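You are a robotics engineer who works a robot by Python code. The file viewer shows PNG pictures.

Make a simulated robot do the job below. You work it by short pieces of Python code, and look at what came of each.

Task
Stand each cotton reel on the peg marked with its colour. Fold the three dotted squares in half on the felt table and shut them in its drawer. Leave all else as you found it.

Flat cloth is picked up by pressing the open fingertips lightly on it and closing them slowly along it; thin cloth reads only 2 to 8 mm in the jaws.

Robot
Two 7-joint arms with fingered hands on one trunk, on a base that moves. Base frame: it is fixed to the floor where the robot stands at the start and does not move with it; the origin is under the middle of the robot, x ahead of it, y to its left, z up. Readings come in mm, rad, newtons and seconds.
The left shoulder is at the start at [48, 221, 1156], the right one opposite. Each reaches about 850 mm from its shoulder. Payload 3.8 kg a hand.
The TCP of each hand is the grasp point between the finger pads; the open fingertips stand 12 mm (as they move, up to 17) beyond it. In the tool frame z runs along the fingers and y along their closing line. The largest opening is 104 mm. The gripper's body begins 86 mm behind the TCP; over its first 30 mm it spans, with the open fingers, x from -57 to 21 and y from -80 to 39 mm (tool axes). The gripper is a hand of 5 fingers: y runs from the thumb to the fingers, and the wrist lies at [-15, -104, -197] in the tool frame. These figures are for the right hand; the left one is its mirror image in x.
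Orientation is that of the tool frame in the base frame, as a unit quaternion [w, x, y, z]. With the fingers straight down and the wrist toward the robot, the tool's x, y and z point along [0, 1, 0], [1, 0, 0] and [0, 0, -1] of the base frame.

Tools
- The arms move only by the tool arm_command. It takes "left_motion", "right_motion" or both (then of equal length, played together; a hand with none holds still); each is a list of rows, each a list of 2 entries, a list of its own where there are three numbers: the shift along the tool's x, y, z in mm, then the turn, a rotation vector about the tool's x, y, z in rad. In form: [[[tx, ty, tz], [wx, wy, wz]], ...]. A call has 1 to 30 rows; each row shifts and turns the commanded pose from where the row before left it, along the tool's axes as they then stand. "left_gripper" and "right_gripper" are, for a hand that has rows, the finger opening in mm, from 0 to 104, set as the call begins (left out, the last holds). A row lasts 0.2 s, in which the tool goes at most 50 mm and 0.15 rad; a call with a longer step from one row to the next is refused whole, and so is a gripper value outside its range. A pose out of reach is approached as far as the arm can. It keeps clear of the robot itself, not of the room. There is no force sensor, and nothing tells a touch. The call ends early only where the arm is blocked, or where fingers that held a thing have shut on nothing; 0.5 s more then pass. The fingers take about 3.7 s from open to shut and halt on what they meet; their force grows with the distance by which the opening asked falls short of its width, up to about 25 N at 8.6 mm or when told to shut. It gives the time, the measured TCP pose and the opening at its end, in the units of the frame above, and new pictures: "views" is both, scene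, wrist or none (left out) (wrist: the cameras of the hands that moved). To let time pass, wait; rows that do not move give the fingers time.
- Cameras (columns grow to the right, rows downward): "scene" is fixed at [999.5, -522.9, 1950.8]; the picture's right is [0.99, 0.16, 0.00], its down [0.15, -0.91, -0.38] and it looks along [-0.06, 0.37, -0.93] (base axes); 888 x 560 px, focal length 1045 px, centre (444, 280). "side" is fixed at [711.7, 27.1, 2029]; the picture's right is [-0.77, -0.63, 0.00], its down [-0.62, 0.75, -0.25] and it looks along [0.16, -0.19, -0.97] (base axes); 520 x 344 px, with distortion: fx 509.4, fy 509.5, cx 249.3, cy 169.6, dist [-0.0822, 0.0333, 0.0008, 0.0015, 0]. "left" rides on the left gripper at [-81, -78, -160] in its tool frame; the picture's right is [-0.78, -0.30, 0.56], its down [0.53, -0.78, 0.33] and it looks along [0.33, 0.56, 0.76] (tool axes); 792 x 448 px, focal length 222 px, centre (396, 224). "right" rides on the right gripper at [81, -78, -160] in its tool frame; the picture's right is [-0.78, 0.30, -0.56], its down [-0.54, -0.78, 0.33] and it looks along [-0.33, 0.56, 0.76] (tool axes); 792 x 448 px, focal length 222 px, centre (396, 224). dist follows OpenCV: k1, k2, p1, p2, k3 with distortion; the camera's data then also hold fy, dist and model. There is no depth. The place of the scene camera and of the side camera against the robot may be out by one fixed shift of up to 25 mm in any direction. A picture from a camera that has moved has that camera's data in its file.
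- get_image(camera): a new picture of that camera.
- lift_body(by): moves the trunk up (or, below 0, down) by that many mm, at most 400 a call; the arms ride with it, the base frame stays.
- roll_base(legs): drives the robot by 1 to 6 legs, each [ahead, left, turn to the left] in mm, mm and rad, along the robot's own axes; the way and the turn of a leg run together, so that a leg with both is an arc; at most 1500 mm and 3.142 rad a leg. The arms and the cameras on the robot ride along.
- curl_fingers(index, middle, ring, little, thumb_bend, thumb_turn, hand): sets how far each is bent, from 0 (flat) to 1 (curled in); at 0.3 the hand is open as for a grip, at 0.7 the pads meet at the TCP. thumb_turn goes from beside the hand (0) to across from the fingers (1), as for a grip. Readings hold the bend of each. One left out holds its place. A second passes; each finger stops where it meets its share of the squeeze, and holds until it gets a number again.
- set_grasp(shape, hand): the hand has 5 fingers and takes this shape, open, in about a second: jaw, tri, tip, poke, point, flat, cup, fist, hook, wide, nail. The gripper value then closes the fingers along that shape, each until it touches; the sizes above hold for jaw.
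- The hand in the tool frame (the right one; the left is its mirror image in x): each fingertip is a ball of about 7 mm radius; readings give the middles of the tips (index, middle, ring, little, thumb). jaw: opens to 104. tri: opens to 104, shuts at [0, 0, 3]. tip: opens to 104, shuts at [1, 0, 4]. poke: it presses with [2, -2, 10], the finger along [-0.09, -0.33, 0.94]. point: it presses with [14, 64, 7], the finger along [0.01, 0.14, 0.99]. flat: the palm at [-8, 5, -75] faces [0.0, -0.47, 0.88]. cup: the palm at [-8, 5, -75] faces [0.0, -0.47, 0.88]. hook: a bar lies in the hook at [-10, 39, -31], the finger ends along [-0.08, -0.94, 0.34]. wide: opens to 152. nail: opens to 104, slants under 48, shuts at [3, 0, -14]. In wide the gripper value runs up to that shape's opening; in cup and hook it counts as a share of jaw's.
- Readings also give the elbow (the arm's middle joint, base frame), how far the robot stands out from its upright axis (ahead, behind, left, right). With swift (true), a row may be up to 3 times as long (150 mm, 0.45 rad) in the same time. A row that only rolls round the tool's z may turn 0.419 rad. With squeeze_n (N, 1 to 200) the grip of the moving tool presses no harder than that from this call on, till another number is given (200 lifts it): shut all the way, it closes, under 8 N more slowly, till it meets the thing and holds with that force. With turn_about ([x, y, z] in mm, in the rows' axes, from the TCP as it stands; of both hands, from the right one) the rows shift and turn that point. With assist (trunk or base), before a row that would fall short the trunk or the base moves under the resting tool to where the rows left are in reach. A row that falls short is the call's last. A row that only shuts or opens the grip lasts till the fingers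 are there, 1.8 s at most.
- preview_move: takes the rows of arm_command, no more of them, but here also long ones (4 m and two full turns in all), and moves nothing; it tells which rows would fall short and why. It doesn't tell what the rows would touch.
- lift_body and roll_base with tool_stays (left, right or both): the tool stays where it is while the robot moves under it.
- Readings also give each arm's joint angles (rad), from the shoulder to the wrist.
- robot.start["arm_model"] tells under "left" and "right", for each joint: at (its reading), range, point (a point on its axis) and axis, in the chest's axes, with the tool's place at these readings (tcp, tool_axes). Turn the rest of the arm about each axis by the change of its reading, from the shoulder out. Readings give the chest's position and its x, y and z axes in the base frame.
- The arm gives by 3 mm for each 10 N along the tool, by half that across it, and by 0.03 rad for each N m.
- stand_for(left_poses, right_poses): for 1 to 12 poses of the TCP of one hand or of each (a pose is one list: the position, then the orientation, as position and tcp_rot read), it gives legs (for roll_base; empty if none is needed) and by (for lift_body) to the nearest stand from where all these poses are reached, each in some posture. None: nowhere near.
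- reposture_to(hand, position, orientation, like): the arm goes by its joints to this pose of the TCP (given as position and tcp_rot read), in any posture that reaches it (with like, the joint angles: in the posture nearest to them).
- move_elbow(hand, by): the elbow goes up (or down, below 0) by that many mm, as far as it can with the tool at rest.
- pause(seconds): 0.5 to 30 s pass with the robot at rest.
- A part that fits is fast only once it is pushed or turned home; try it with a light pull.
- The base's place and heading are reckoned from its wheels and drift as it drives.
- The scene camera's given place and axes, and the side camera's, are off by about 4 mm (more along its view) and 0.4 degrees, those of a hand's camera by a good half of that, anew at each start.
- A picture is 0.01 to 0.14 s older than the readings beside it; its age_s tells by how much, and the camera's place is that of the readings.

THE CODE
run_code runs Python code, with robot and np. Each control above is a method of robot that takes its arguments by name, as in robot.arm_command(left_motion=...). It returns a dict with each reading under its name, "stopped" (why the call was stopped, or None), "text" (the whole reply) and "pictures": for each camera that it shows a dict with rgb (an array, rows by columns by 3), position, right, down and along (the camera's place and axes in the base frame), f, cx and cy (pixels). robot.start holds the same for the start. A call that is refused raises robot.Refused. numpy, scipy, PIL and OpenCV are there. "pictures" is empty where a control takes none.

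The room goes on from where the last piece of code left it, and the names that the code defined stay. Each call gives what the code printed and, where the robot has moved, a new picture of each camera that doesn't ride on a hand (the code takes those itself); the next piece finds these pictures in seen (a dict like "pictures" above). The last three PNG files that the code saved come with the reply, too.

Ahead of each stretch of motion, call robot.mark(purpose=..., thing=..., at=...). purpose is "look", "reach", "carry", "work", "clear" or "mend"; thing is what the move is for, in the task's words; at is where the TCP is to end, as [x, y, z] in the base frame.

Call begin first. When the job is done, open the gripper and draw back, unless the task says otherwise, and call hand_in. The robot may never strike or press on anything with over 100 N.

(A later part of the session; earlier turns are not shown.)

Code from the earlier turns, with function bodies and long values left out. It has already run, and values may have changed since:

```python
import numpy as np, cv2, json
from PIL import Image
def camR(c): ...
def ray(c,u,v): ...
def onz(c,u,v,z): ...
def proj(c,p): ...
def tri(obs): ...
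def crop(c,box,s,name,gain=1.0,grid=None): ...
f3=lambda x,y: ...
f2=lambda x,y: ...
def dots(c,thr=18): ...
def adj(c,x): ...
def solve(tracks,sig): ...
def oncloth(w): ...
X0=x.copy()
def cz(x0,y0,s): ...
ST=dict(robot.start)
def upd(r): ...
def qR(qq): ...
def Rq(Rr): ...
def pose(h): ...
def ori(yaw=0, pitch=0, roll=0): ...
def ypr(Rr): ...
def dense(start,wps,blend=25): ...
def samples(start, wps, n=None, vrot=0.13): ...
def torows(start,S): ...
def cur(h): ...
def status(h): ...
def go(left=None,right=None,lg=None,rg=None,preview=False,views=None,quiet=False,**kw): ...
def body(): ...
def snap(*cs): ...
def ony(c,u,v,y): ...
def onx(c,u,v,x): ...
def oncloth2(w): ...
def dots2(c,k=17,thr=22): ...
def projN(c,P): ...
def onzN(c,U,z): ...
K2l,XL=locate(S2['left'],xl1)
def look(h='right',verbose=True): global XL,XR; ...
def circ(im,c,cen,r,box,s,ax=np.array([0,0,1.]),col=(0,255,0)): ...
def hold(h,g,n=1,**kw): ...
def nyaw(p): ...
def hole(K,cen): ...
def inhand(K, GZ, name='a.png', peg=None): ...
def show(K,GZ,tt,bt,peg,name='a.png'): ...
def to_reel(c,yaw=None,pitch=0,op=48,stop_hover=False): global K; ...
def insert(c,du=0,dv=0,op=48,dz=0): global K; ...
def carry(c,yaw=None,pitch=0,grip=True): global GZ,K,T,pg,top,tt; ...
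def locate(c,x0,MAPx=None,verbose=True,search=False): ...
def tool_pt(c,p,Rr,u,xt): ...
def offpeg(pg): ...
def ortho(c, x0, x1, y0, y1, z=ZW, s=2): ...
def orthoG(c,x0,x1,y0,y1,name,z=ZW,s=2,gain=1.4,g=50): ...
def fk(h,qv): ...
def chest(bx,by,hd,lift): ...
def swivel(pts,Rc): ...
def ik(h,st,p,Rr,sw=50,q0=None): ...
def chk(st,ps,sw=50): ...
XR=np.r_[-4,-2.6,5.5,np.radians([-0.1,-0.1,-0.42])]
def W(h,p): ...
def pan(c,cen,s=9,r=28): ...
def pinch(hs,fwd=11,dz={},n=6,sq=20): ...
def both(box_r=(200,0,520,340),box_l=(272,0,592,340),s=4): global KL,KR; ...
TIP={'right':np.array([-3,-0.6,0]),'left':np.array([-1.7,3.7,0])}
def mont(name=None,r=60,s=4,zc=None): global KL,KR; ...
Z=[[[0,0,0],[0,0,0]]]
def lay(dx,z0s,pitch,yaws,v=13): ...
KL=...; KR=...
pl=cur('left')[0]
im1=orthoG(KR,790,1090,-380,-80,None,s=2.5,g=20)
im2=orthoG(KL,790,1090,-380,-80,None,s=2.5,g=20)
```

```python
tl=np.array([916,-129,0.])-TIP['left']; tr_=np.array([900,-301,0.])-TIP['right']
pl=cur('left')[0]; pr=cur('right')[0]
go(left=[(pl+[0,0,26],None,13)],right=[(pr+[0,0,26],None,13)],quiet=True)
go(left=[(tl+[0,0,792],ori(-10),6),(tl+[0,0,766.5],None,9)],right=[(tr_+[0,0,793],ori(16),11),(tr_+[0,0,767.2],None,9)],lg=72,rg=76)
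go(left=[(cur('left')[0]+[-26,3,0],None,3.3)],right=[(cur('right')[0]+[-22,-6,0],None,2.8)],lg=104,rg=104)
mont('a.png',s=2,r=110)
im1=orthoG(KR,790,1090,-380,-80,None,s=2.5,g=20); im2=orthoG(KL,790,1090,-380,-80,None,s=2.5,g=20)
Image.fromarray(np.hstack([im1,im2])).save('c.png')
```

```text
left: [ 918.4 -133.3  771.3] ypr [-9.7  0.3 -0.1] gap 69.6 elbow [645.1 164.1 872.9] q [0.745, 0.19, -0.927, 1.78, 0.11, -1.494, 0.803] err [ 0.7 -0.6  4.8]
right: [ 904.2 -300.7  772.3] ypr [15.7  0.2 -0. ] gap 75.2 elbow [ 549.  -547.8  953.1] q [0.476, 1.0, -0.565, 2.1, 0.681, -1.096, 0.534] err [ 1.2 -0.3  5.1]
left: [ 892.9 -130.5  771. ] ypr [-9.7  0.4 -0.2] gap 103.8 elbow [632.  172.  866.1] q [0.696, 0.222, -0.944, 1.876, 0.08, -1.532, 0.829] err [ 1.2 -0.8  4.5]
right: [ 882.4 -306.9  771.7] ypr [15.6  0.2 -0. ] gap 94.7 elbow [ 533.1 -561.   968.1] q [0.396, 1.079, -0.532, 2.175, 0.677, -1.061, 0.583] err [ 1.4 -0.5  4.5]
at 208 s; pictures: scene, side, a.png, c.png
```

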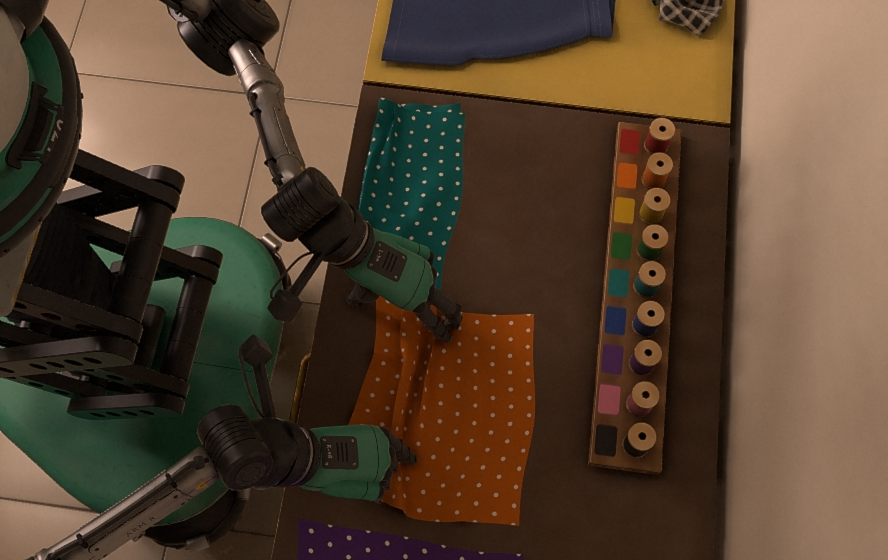

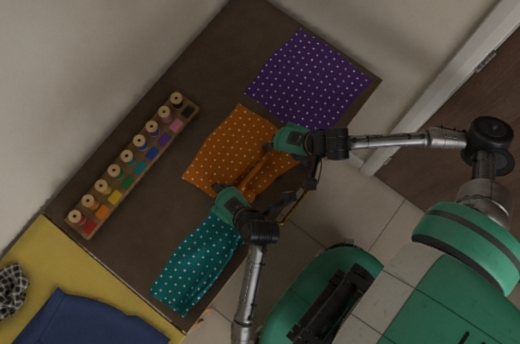

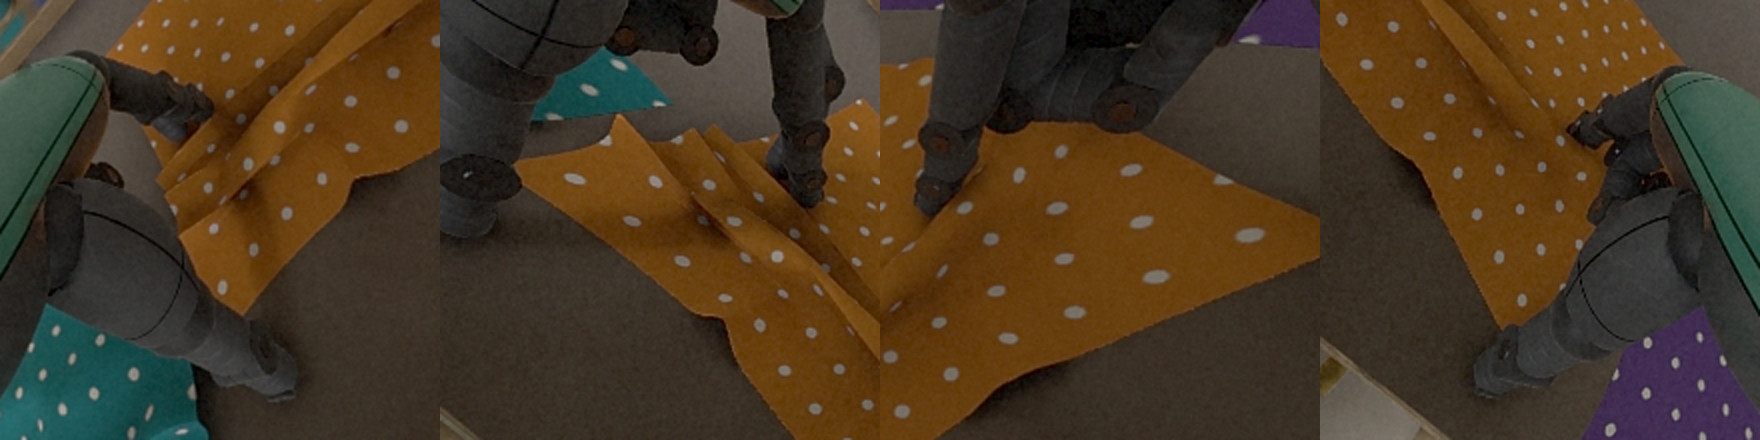

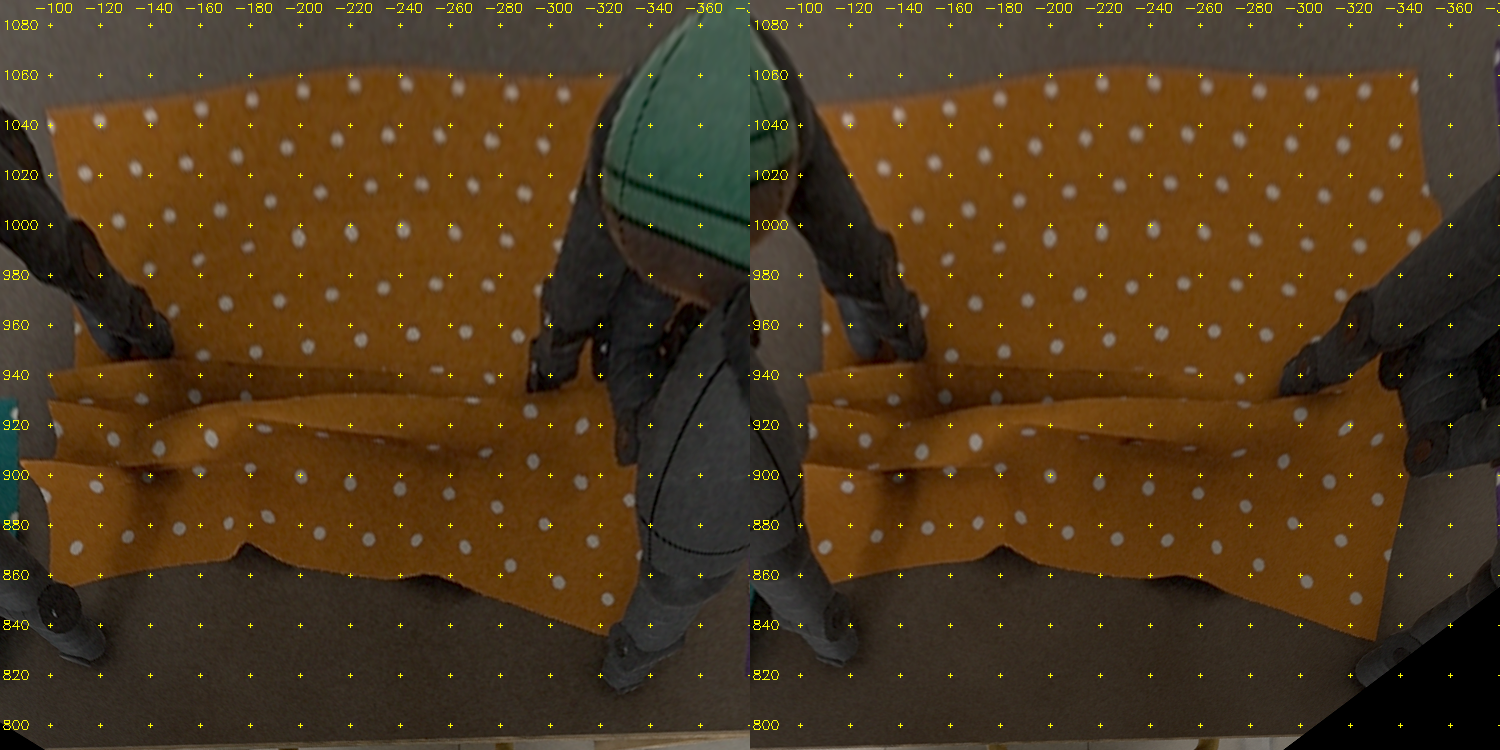

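```python
import inspect
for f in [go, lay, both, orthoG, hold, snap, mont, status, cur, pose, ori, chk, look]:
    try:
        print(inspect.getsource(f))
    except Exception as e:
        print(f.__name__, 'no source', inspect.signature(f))
print(status())
```

```text
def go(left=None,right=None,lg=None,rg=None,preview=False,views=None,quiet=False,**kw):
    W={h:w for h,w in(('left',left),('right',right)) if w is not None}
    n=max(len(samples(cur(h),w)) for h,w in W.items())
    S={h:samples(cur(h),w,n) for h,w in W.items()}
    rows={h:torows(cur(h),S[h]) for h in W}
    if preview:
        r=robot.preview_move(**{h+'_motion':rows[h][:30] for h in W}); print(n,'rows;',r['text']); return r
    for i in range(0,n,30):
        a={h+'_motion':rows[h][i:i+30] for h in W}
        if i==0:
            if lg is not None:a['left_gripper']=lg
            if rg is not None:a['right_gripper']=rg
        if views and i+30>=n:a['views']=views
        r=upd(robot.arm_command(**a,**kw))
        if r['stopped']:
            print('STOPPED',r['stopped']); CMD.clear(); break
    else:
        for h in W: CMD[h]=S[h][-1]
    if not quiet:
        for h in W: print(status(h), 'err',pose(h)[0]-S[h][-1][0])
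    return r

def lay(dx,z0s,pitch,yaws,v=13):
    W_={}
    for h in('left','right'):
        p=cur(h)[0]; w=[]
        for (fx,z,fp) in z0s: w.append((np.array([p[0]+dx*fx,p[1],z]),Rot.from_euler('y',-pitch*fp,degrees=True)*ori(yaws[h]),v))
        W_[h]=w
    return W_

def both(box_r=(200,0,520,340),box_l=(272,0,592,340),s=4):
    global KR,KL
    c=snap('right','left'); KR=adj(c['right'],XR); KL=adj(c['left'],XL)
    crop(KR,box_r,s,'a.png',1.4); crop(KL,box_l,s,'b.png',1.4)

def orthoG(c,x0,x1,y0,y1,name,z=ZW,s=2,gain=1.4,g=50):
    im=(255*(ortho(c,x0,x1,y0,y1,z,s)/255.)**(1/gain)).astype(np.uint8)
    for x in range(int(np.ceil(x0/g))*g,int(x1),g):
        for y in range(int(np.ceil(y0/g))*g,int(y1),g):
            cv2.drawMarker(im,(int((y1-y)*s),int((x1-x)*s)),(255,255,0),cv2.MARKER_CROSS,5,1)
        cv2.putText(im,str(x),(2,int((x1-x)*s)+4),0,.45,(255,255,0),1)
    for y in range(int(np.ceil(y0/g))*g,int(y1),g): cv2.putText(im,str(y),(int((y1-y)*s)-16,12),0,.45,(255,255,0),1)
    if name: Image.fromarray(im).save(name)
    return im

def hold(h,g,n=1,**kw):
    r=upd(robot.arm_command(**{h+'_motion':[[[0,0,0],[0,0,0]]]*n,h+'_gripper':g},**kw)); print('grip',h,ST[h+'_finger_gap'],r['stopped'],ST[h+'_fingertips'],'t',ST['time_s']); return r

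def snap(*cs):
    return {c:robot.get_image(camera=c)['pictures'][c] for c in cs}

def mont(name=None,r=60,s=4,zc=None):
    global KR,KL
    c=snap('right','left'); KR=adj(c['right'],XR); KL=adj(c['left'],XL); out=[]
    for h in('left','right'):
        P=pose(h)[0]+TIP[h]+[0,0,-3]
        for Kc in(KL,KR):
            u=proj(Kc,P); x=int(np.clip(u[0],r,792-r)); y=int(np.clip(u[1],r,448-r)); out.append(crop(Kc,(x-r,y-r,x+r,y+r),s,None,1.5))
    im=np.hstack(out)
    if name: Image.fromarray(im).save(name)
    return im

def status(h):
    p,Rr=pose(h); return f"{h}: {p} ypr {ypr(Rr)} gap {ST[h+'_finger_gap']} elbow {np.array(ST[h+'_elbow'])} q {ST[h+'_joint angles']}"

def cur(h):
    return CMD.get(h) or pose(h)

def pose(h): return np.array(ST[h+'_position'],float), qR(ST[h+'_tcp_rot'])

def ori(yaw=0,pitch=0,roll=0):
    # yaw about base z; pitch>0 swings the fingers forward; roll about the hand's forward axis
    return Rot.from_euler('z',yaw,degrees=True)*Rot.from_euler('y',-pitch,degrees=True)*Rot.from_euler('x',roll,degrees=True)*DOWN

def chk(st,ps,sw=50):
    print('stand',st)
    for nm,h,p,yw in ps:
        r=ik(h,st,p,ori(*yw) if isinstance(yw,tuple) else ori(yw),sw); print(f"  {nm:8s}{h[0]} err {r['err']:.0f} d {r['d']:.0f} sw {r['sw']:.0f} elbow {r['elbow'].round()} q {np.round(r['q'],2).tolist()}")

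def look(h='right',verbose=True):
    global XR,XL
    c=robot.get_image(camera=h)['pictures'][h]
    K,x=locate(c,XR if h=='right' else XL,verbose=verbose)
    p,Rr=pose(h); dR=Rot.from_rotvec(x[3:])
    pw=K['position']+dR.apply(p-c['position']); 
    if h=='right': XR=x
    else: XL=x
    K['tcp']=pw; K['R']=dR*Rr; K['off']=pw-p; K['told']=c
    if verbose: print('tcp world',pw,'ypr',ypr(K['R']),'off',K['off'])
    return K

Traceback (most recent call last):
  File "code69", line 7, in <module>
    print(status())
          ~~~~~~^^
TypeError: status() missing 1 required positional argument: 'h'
at 208 s; pictures: none, as the robot has not moved
```

```python
for h in ('left','right'): print(status(h), ST[h+'_fingertips'])
c=snap('scene','side')
S_=adj(c['scene'],X0[0:6]); D_=adj(c['side'],X0[6:12])
Image.fromarray(c['scene']['rgb']).resize((1332,840)).save('s.png')
a=orthoG(S_,760,1130,-680,220,None,s=1.6); b=orthoG(D_,760,1130,-680,220,None,s=1.6)
Image.fromarray(np.vstack([a,b])).save('o.png')
c=snap('right','left'); KR=adj(c['right'],XR); KL=adj(c['left'],XL)
Image.fromarray(np.vstack([crop(KL,(0,0,792,448),1.6,None,1.4),crop(KR,(0,0,792,448),1.6,None,1.4)])).save('w.png')
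```

```text
left: [ 892.9 -130.5  771. ] ypr [-9.7  0.4 -0.2] gap 103.8 elbow [632.  172.  866.1] q [0.696, 0.222, -0.944, 1.876, 0.08, -1.532, 0.829] [[-8.9, 58.5, 2.5], [8.5, 58.3, 3.2], [25.3, -7.7, -56.1], [35.5, -8.4, -61.4], [-0.2, -60.1, 1.8]]
right: [ 882.4 -306.9  771.7] ypr [15.6  0.2 -0. ] gap 94.7 elbow [ 533.1 -561.   968.1] q [0.396, 1.079, -0.532, 2.175, 0.677, -1.061, 0.583] [[0.6, 54.9, 3.2], [-9.3, -2.4, -46.8], [-24.7, -6.2, -56.0], [-37.0, -8.0, -62.1], [0.5, -59.3, 1.8]]
at 213 s; pictures: s.png, o.png, w.png
```

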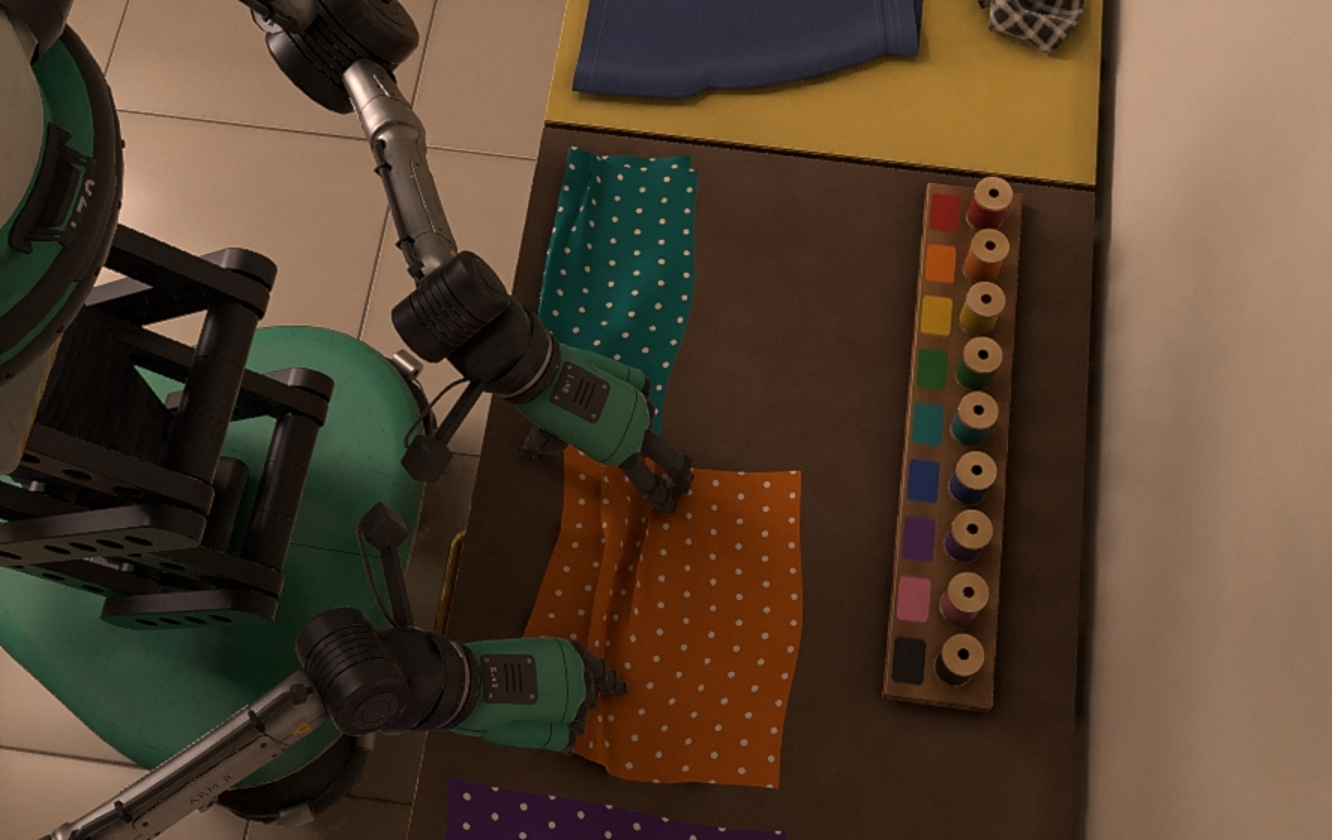

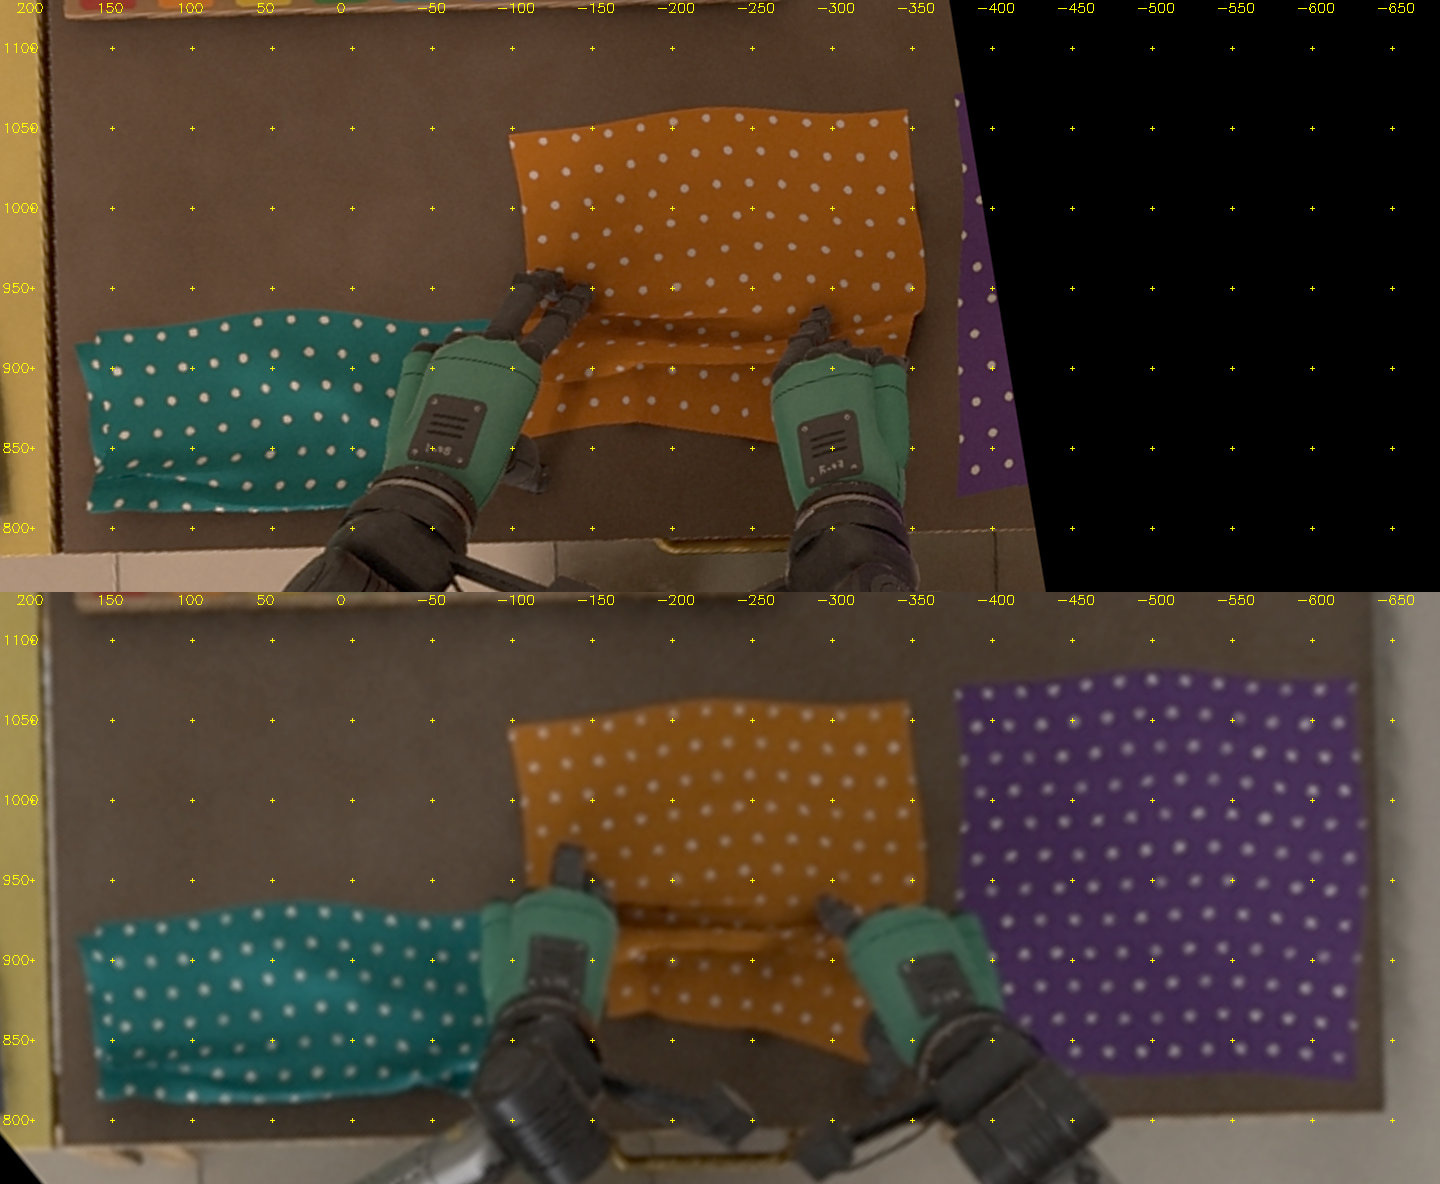

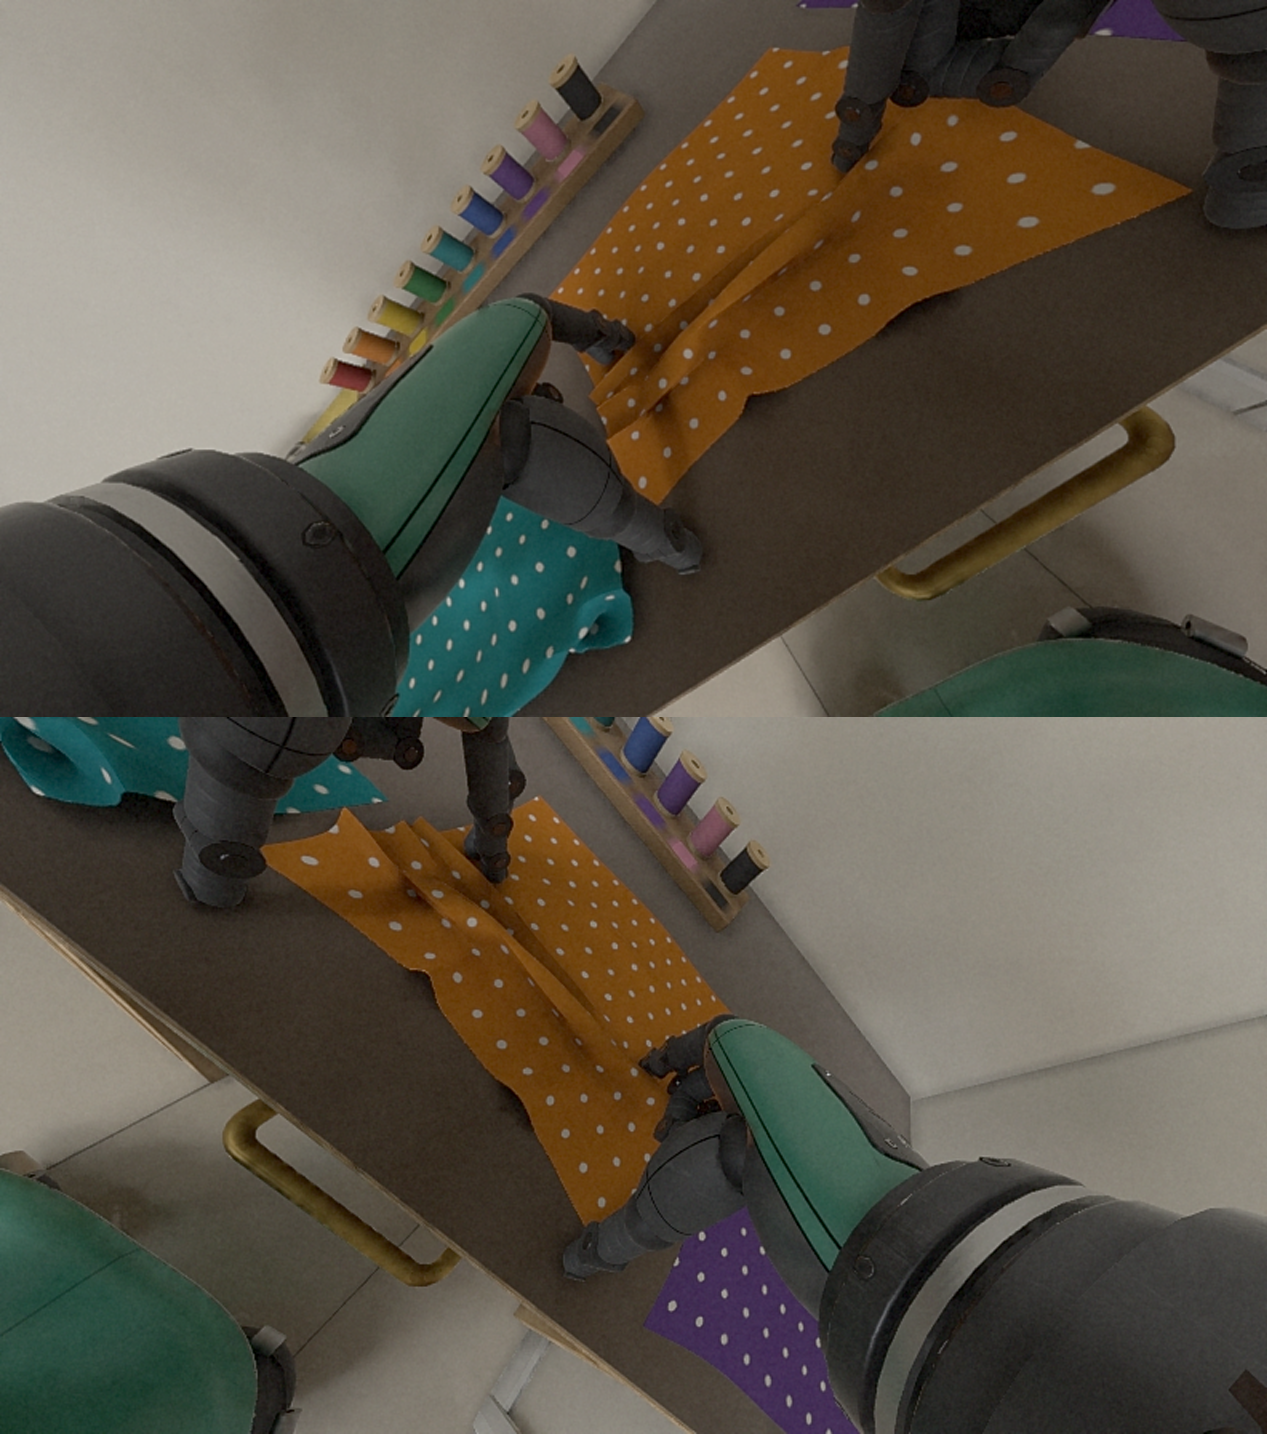

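```python
crop(KR,(150,30,400,200),6,'a.png',1.4); crop(KL,(350,120,540,330),6,'b.png',1.4)
crop(S_,(340,290,550,540),5,'c.png',1.4)
```

```text
at 213 s; pictures: a.png, b.png, c.png
```

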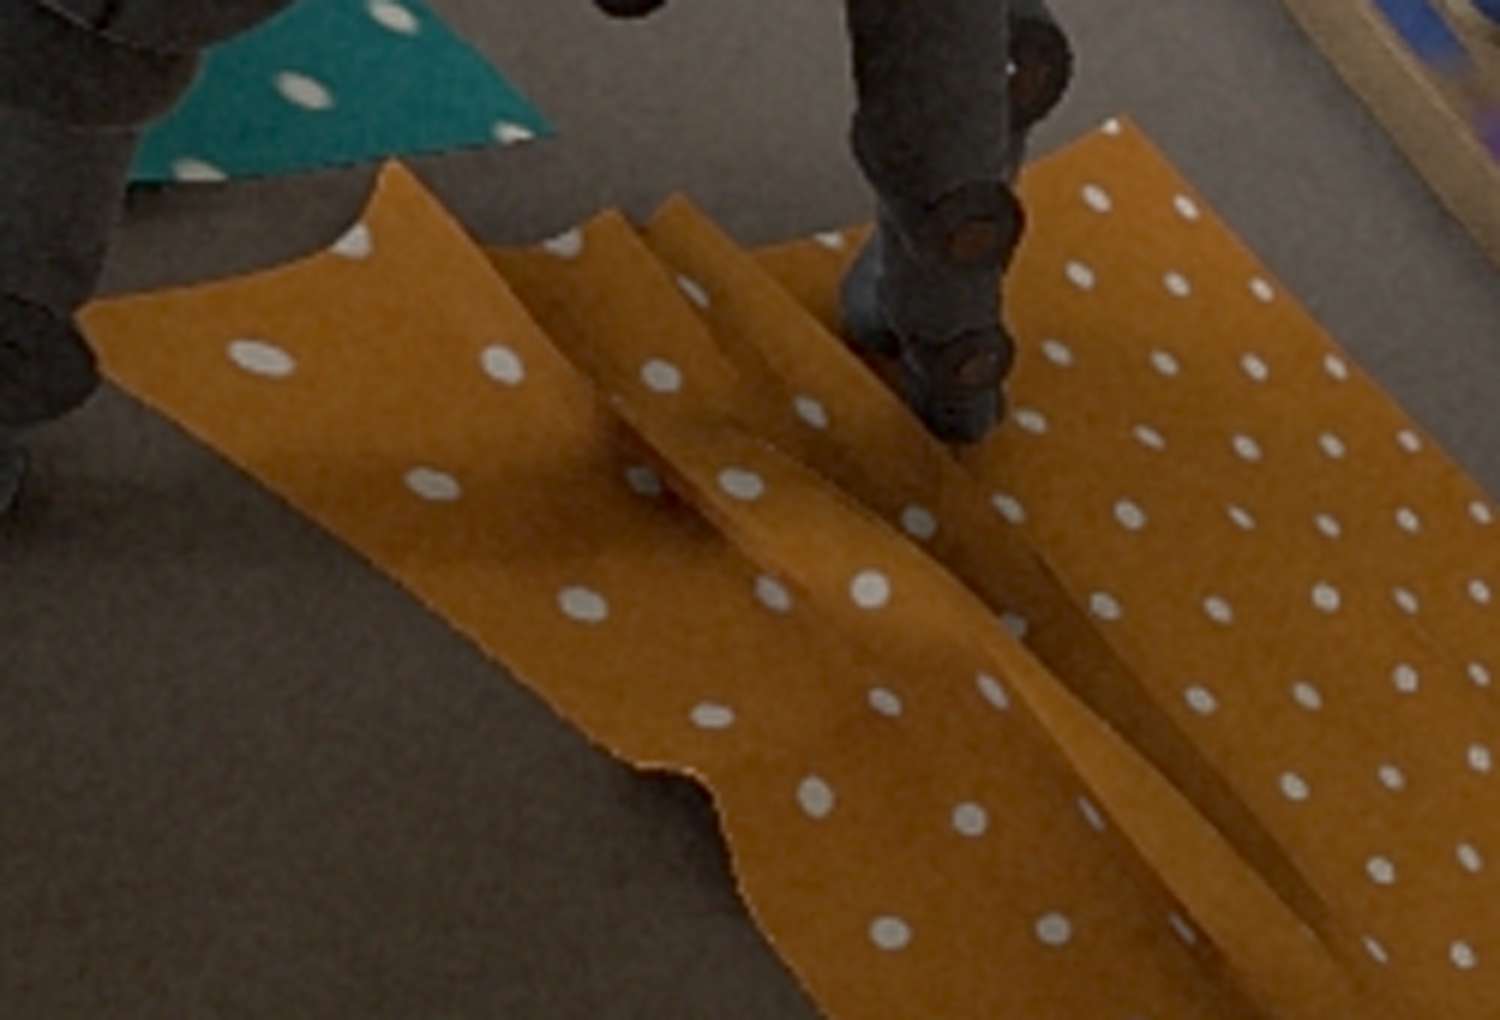

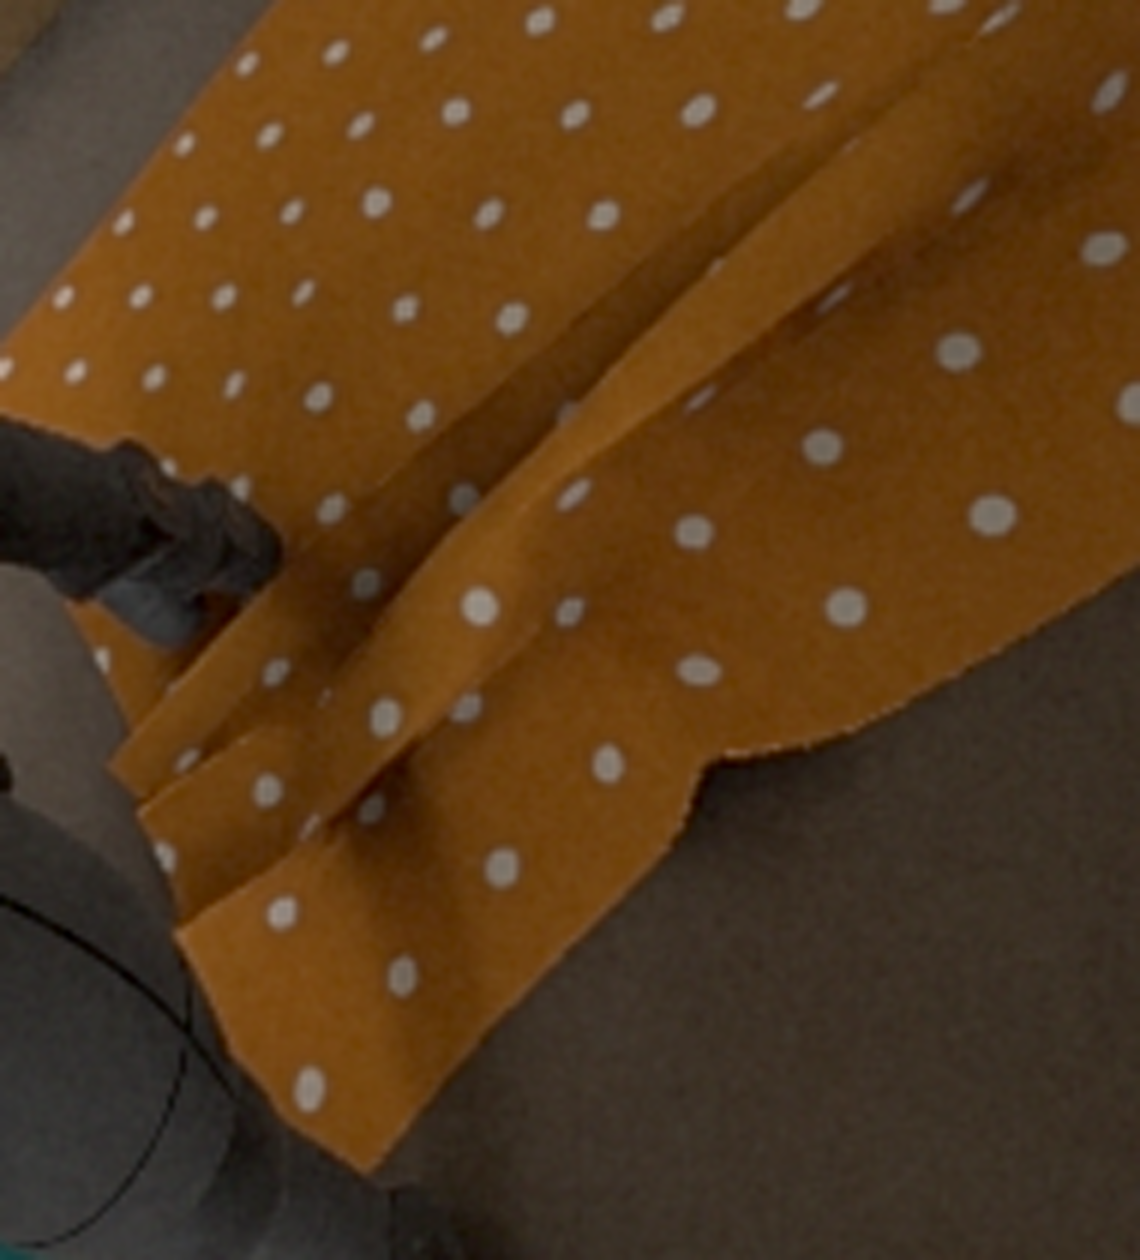

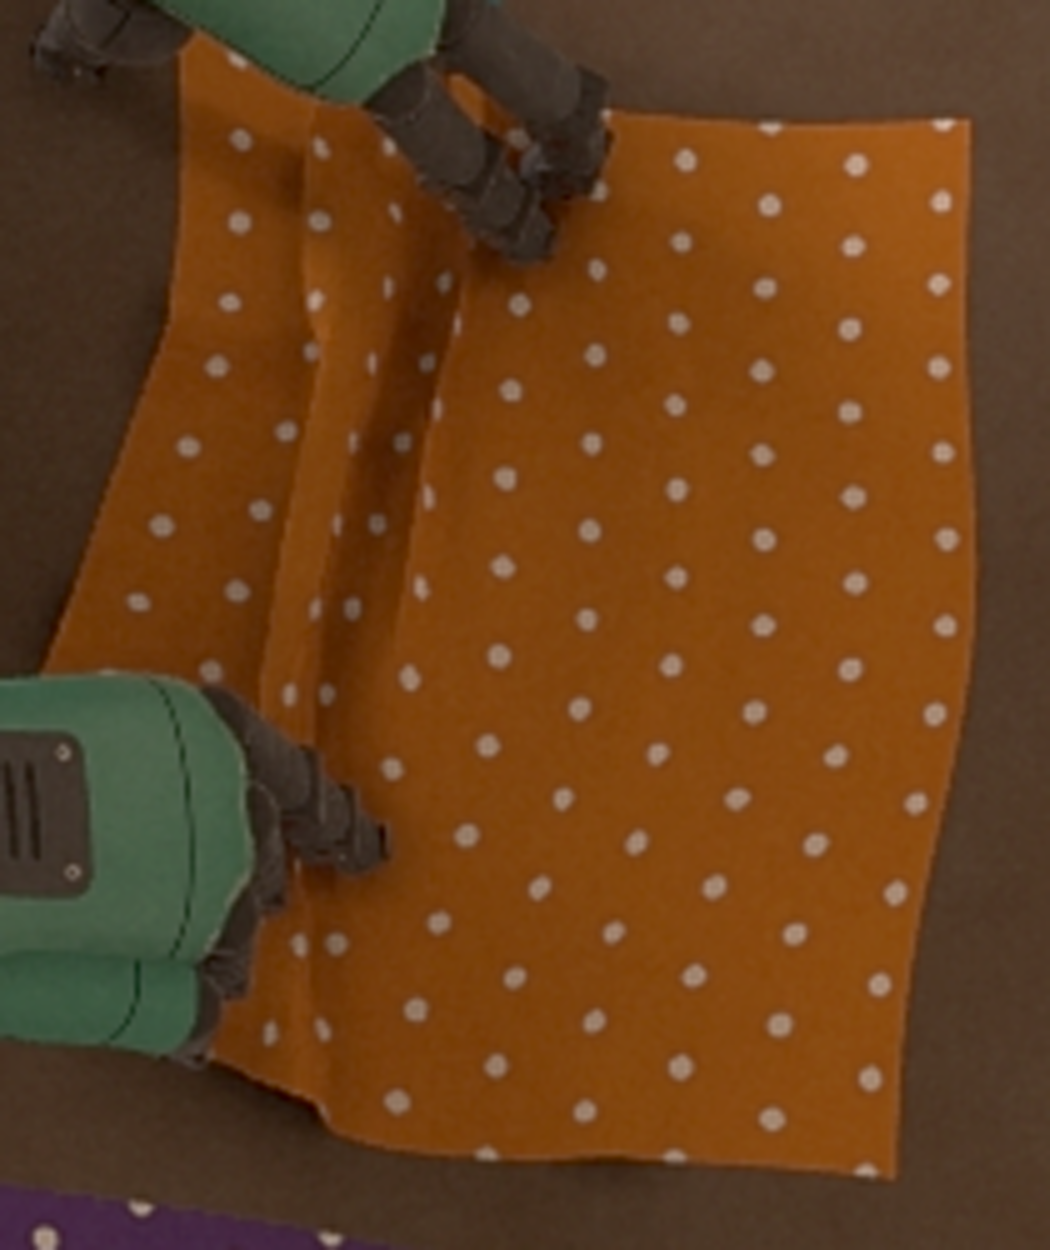

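```python
def pr(u): return (150+u[0]/6,30+u[1]/6)
def pl(u): return (350+u[0]/6,120+u[1]/6)
for n,a,b in [('r3',(393,160),(178,935)),('r2',(612,208),(140,812)),('r1',(680,193),(110,768)),('nearL',(80,315),(368,1172)),
   ('dot row7 a',(692,292),(187,760)),('row7 b',(810,410),(275,670)),('row7 c',(917,522),(366,583)),('row 9?',(660,375),(267,790)),('x',(741,483),(385,717)),('x2',(869,589),(480,606)),('row11',(502,364),(283,912)),('row12',(260,358),(309,1087)),('row6',(1008,508),(331,508))]:
    print(n,tri([KR,KL],[pr(a),pl(b)]) if 0 else tri((KR,pr(a)),(KL,pl(b))) if 0 else '',end=' ')
    try: print(tri(KR,pr(a),KL,pl(b)))
    except Exception as e: print(e); break
```

```text
r3  tri() takes 1 positional argument but 4 were given
at 213 s; pictures: none, as the robot has not moved
```

```python
for n,a,b in [('r3',(393,160),(178,935)),('r2',(612,208),(140,812)),('r1',(680,193),(110,768)),('nearL',(80,315),(368,1172)),
   ('row7 a',(692,292),(187,760)),('row7 b',(810,410),(275,670)),('row7 c',(917,522),(366,583)),('row 9?',(660,375),(267,790)),('x',(741,483),(385,717)),('x2',(869,589),(480,606)),('row11',(502,364),(283,912)),('row12',(260,358),(309,1087)),('row6',(1008,508),(331,508)),('row5 edge',(832,240),(100,660)),('r2 end',(735,375),(245,740))]:
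    print(n,tri([(KR,*pr(a)),(KL,*pl(b))]))
for h in('left','right'):
    p,R=pose(h); print(h,[ (p+TIP[h]+R.apply(t)).round(1) for t in ST[h+'_fingertips']])
a=orthoG(KL,820,1080,-380,-80,None,s=3,g=20); Image.fromarray(a).save('a.png')
a=orthoG(KR,820,1080,-380,-80,None,s=3,g=20); Image.fromarray(a).save('b.png')
a=orthoG(S_,820,1080,-380,-80,None,s=3,g=20); Image.fromarray(a).save('c.png')
```

```text
r3 (array([ 882. , -120.4,  796. ]), [0.6, 0.6])
r2 (array([ 917.2, -111.4,  774.6]), [0.4, 0.4])
r1 (array([ 931.2, -107.8,  770.9]), [0.8, 0.8])
nearL (array([ 846.6, -126.5,  790.2]), [0.6, 0.6])
row7 a (array([ 924.8, -118.6,  766.2]), [0.2, 0.2])
row7 b (array([ 928.1, -138.5,  764.1]), [0.2, 0.2])
row7 c (array([ 931. , -158.2,  761.2]), [0.2, 0.2])
row 9? (array([ 912. , -127.2,  763.7]), [0.3, 0.3])
x (array([ 900.4, -152.6,  775.6]), [0.3, 0.3])
x2 (array([ 902.8, -172.6,  777.1]), [0.2, 0.2])
row11 (array([ 894.2, -119.9,  763.2]), [0.3, 0.3])
row12 (array([ 871.7, -109.5,  759.9]), [0.1, 0.1])
row6 (array([ 950.6, -160. ,  758.1]), [0.3, 0.3])
row5 edge (array([ 963.9, -107.1,  755.9]), [0.4, 0.4])
r2 end (array([ 927.2, -125.4,  757. ]), [0.6, 0.6])
left [array([ 947.4, -145.4,  769. ]), array([ 950.1, -128.2,  768.2]), array([ 887.5, -100.3,  826.9]), array([888.5, -90.1, 832.2]), array([ 831.9, -116.9,  768.8])]
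right [array([ 932.1, -292.2,  768.7]), array([ 879.5, -317.1,  818.5]), array([ 879.9, -333. ,  827.7]), array([ 881.5, -345.3,  833.8]), array([ 822.2, -323. ,  769.7])]
at 213 s; pictures: a.png, b.png, c.png
```

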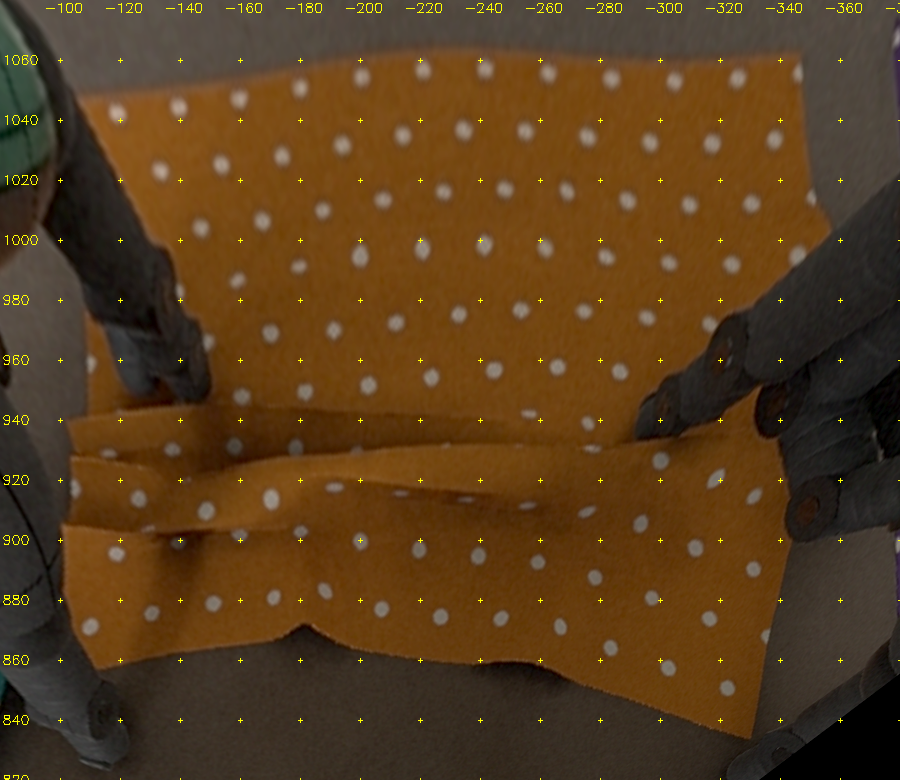

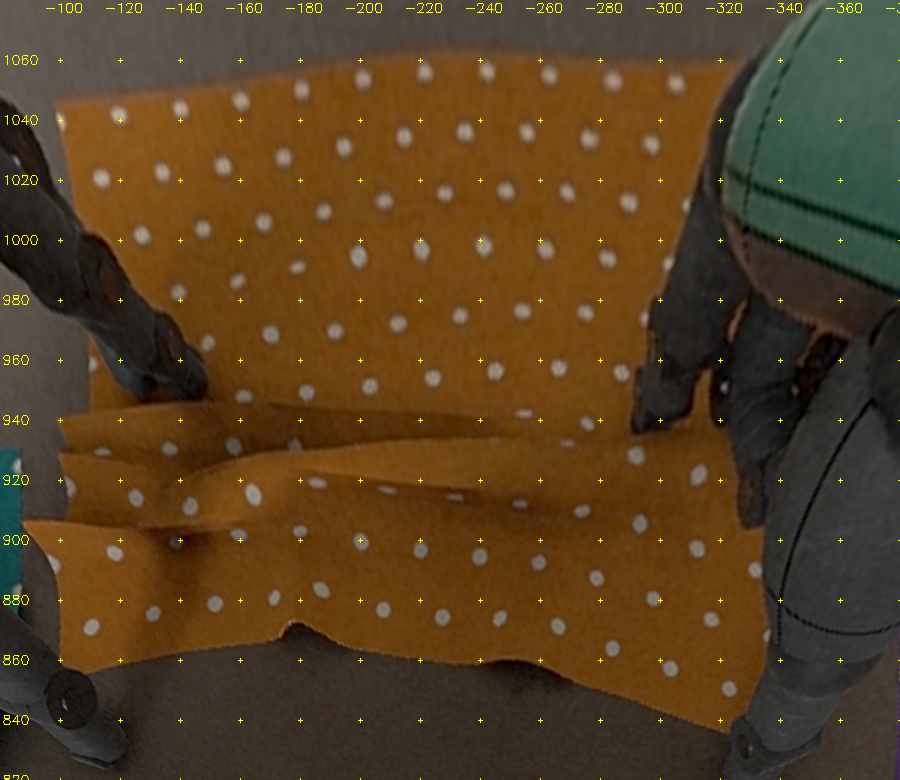

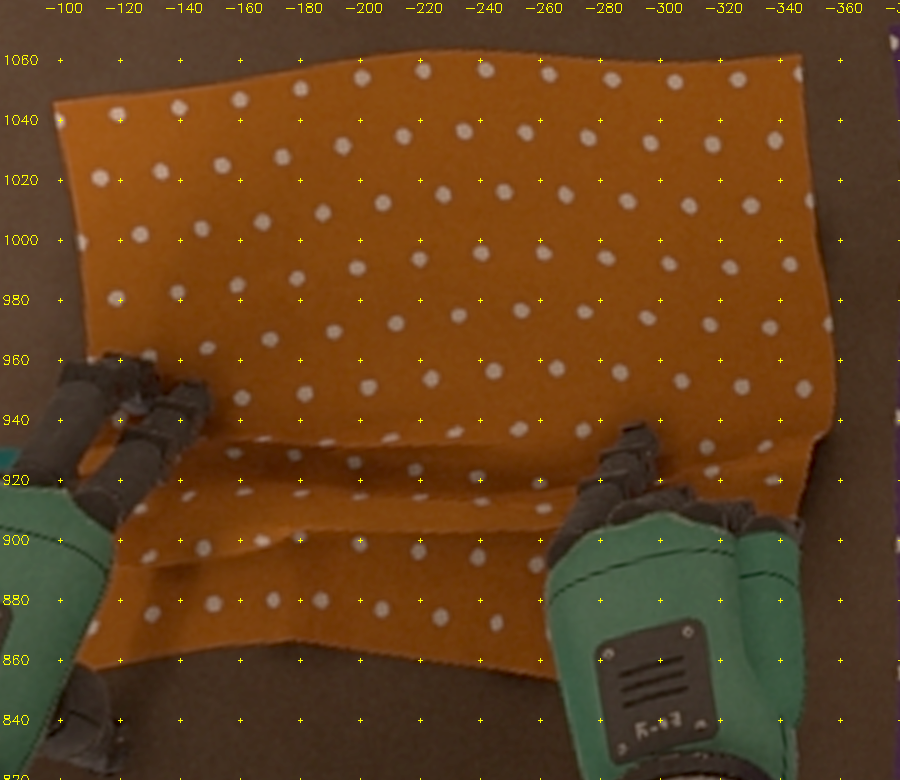

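```python
robot.mark(purpose='mend',thing='orange dotted square',at=[942,-134,768])
YW={'left':-6,'right':10}
pl_=cur('left')[0]; pr_=cur('right')[0]
r=go(left=[(pl_+[0,0,24],None,14),(np.array([930,-133,798]),ori(-7),5),(np.array([941.7,-133.7,789]),ori(-6),4)],
     right=[(pr_+[0,0,24],None,14),(np.array([930,-317,798]),ori(11),5),(np.array([945,-319.4,789]),ori(10),4)],lg=20,rg=54)
for h in('left','right'):
    p,R=pose(h); print(h,ST[h+'_fingertips'],[ (p+TIP[h]+R.apply(t)).round(1) for t in ST[h+'_fingertips']])
both()
```

```text
left: [ 942.3 -134.6  793. ] ypr [-5.7  0.2  0.1] gap 20.2 elbow [660.  144.9 883. ] q [0.805, 0.126, -0.887, 1.709, 0.094, -1.546, 0.81] err [ 0.6 -0.9  4. ]
right: [ 945.9 -319.7  793.5] ypr [10.1  0.3  0.2] gap 53.9 elbow [ 574.1 -535.1  948.1] q [0.595, 0.929, -0.553, 1.981, 0.698, -1.175, 0.529] err [ 0.9 -0.3  4.5]
left [[-8.2, 17.3, 4.1], [8.7, 17.2, 3.4], [24.1, -6.6, -55.1], [36.9, -8.3, -60.9], [-0.1, -17.6, 3.2]] [array([ 957. , -140.8,  789. ]), array([ 958.6, -123.9,  789.7]), array([ 936.2, -106.3,  848.1]), array([935.7, -93.4, 853.9]), array([ 923.1, -129.3,  789.7])]
right [[-0.7, 34.1, 3.6], [-8.6, -3.6, -47.3], [-24.7, -7.3, -54.4], [-36.0, -7.9, -61.2], [-0.4, -34.6, 3.3]] [array([ 976.6, -315. ,  790.1]), array([ 940.7, -329.6,  840.7]), array([ 939.9, -346.1,  847.8]), array([ 941.2, -357.4,  854.5]), array([ 908.9, -326.8,  790. ])]
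at 217 s; pictures: scene, side, a.png, b.png
```

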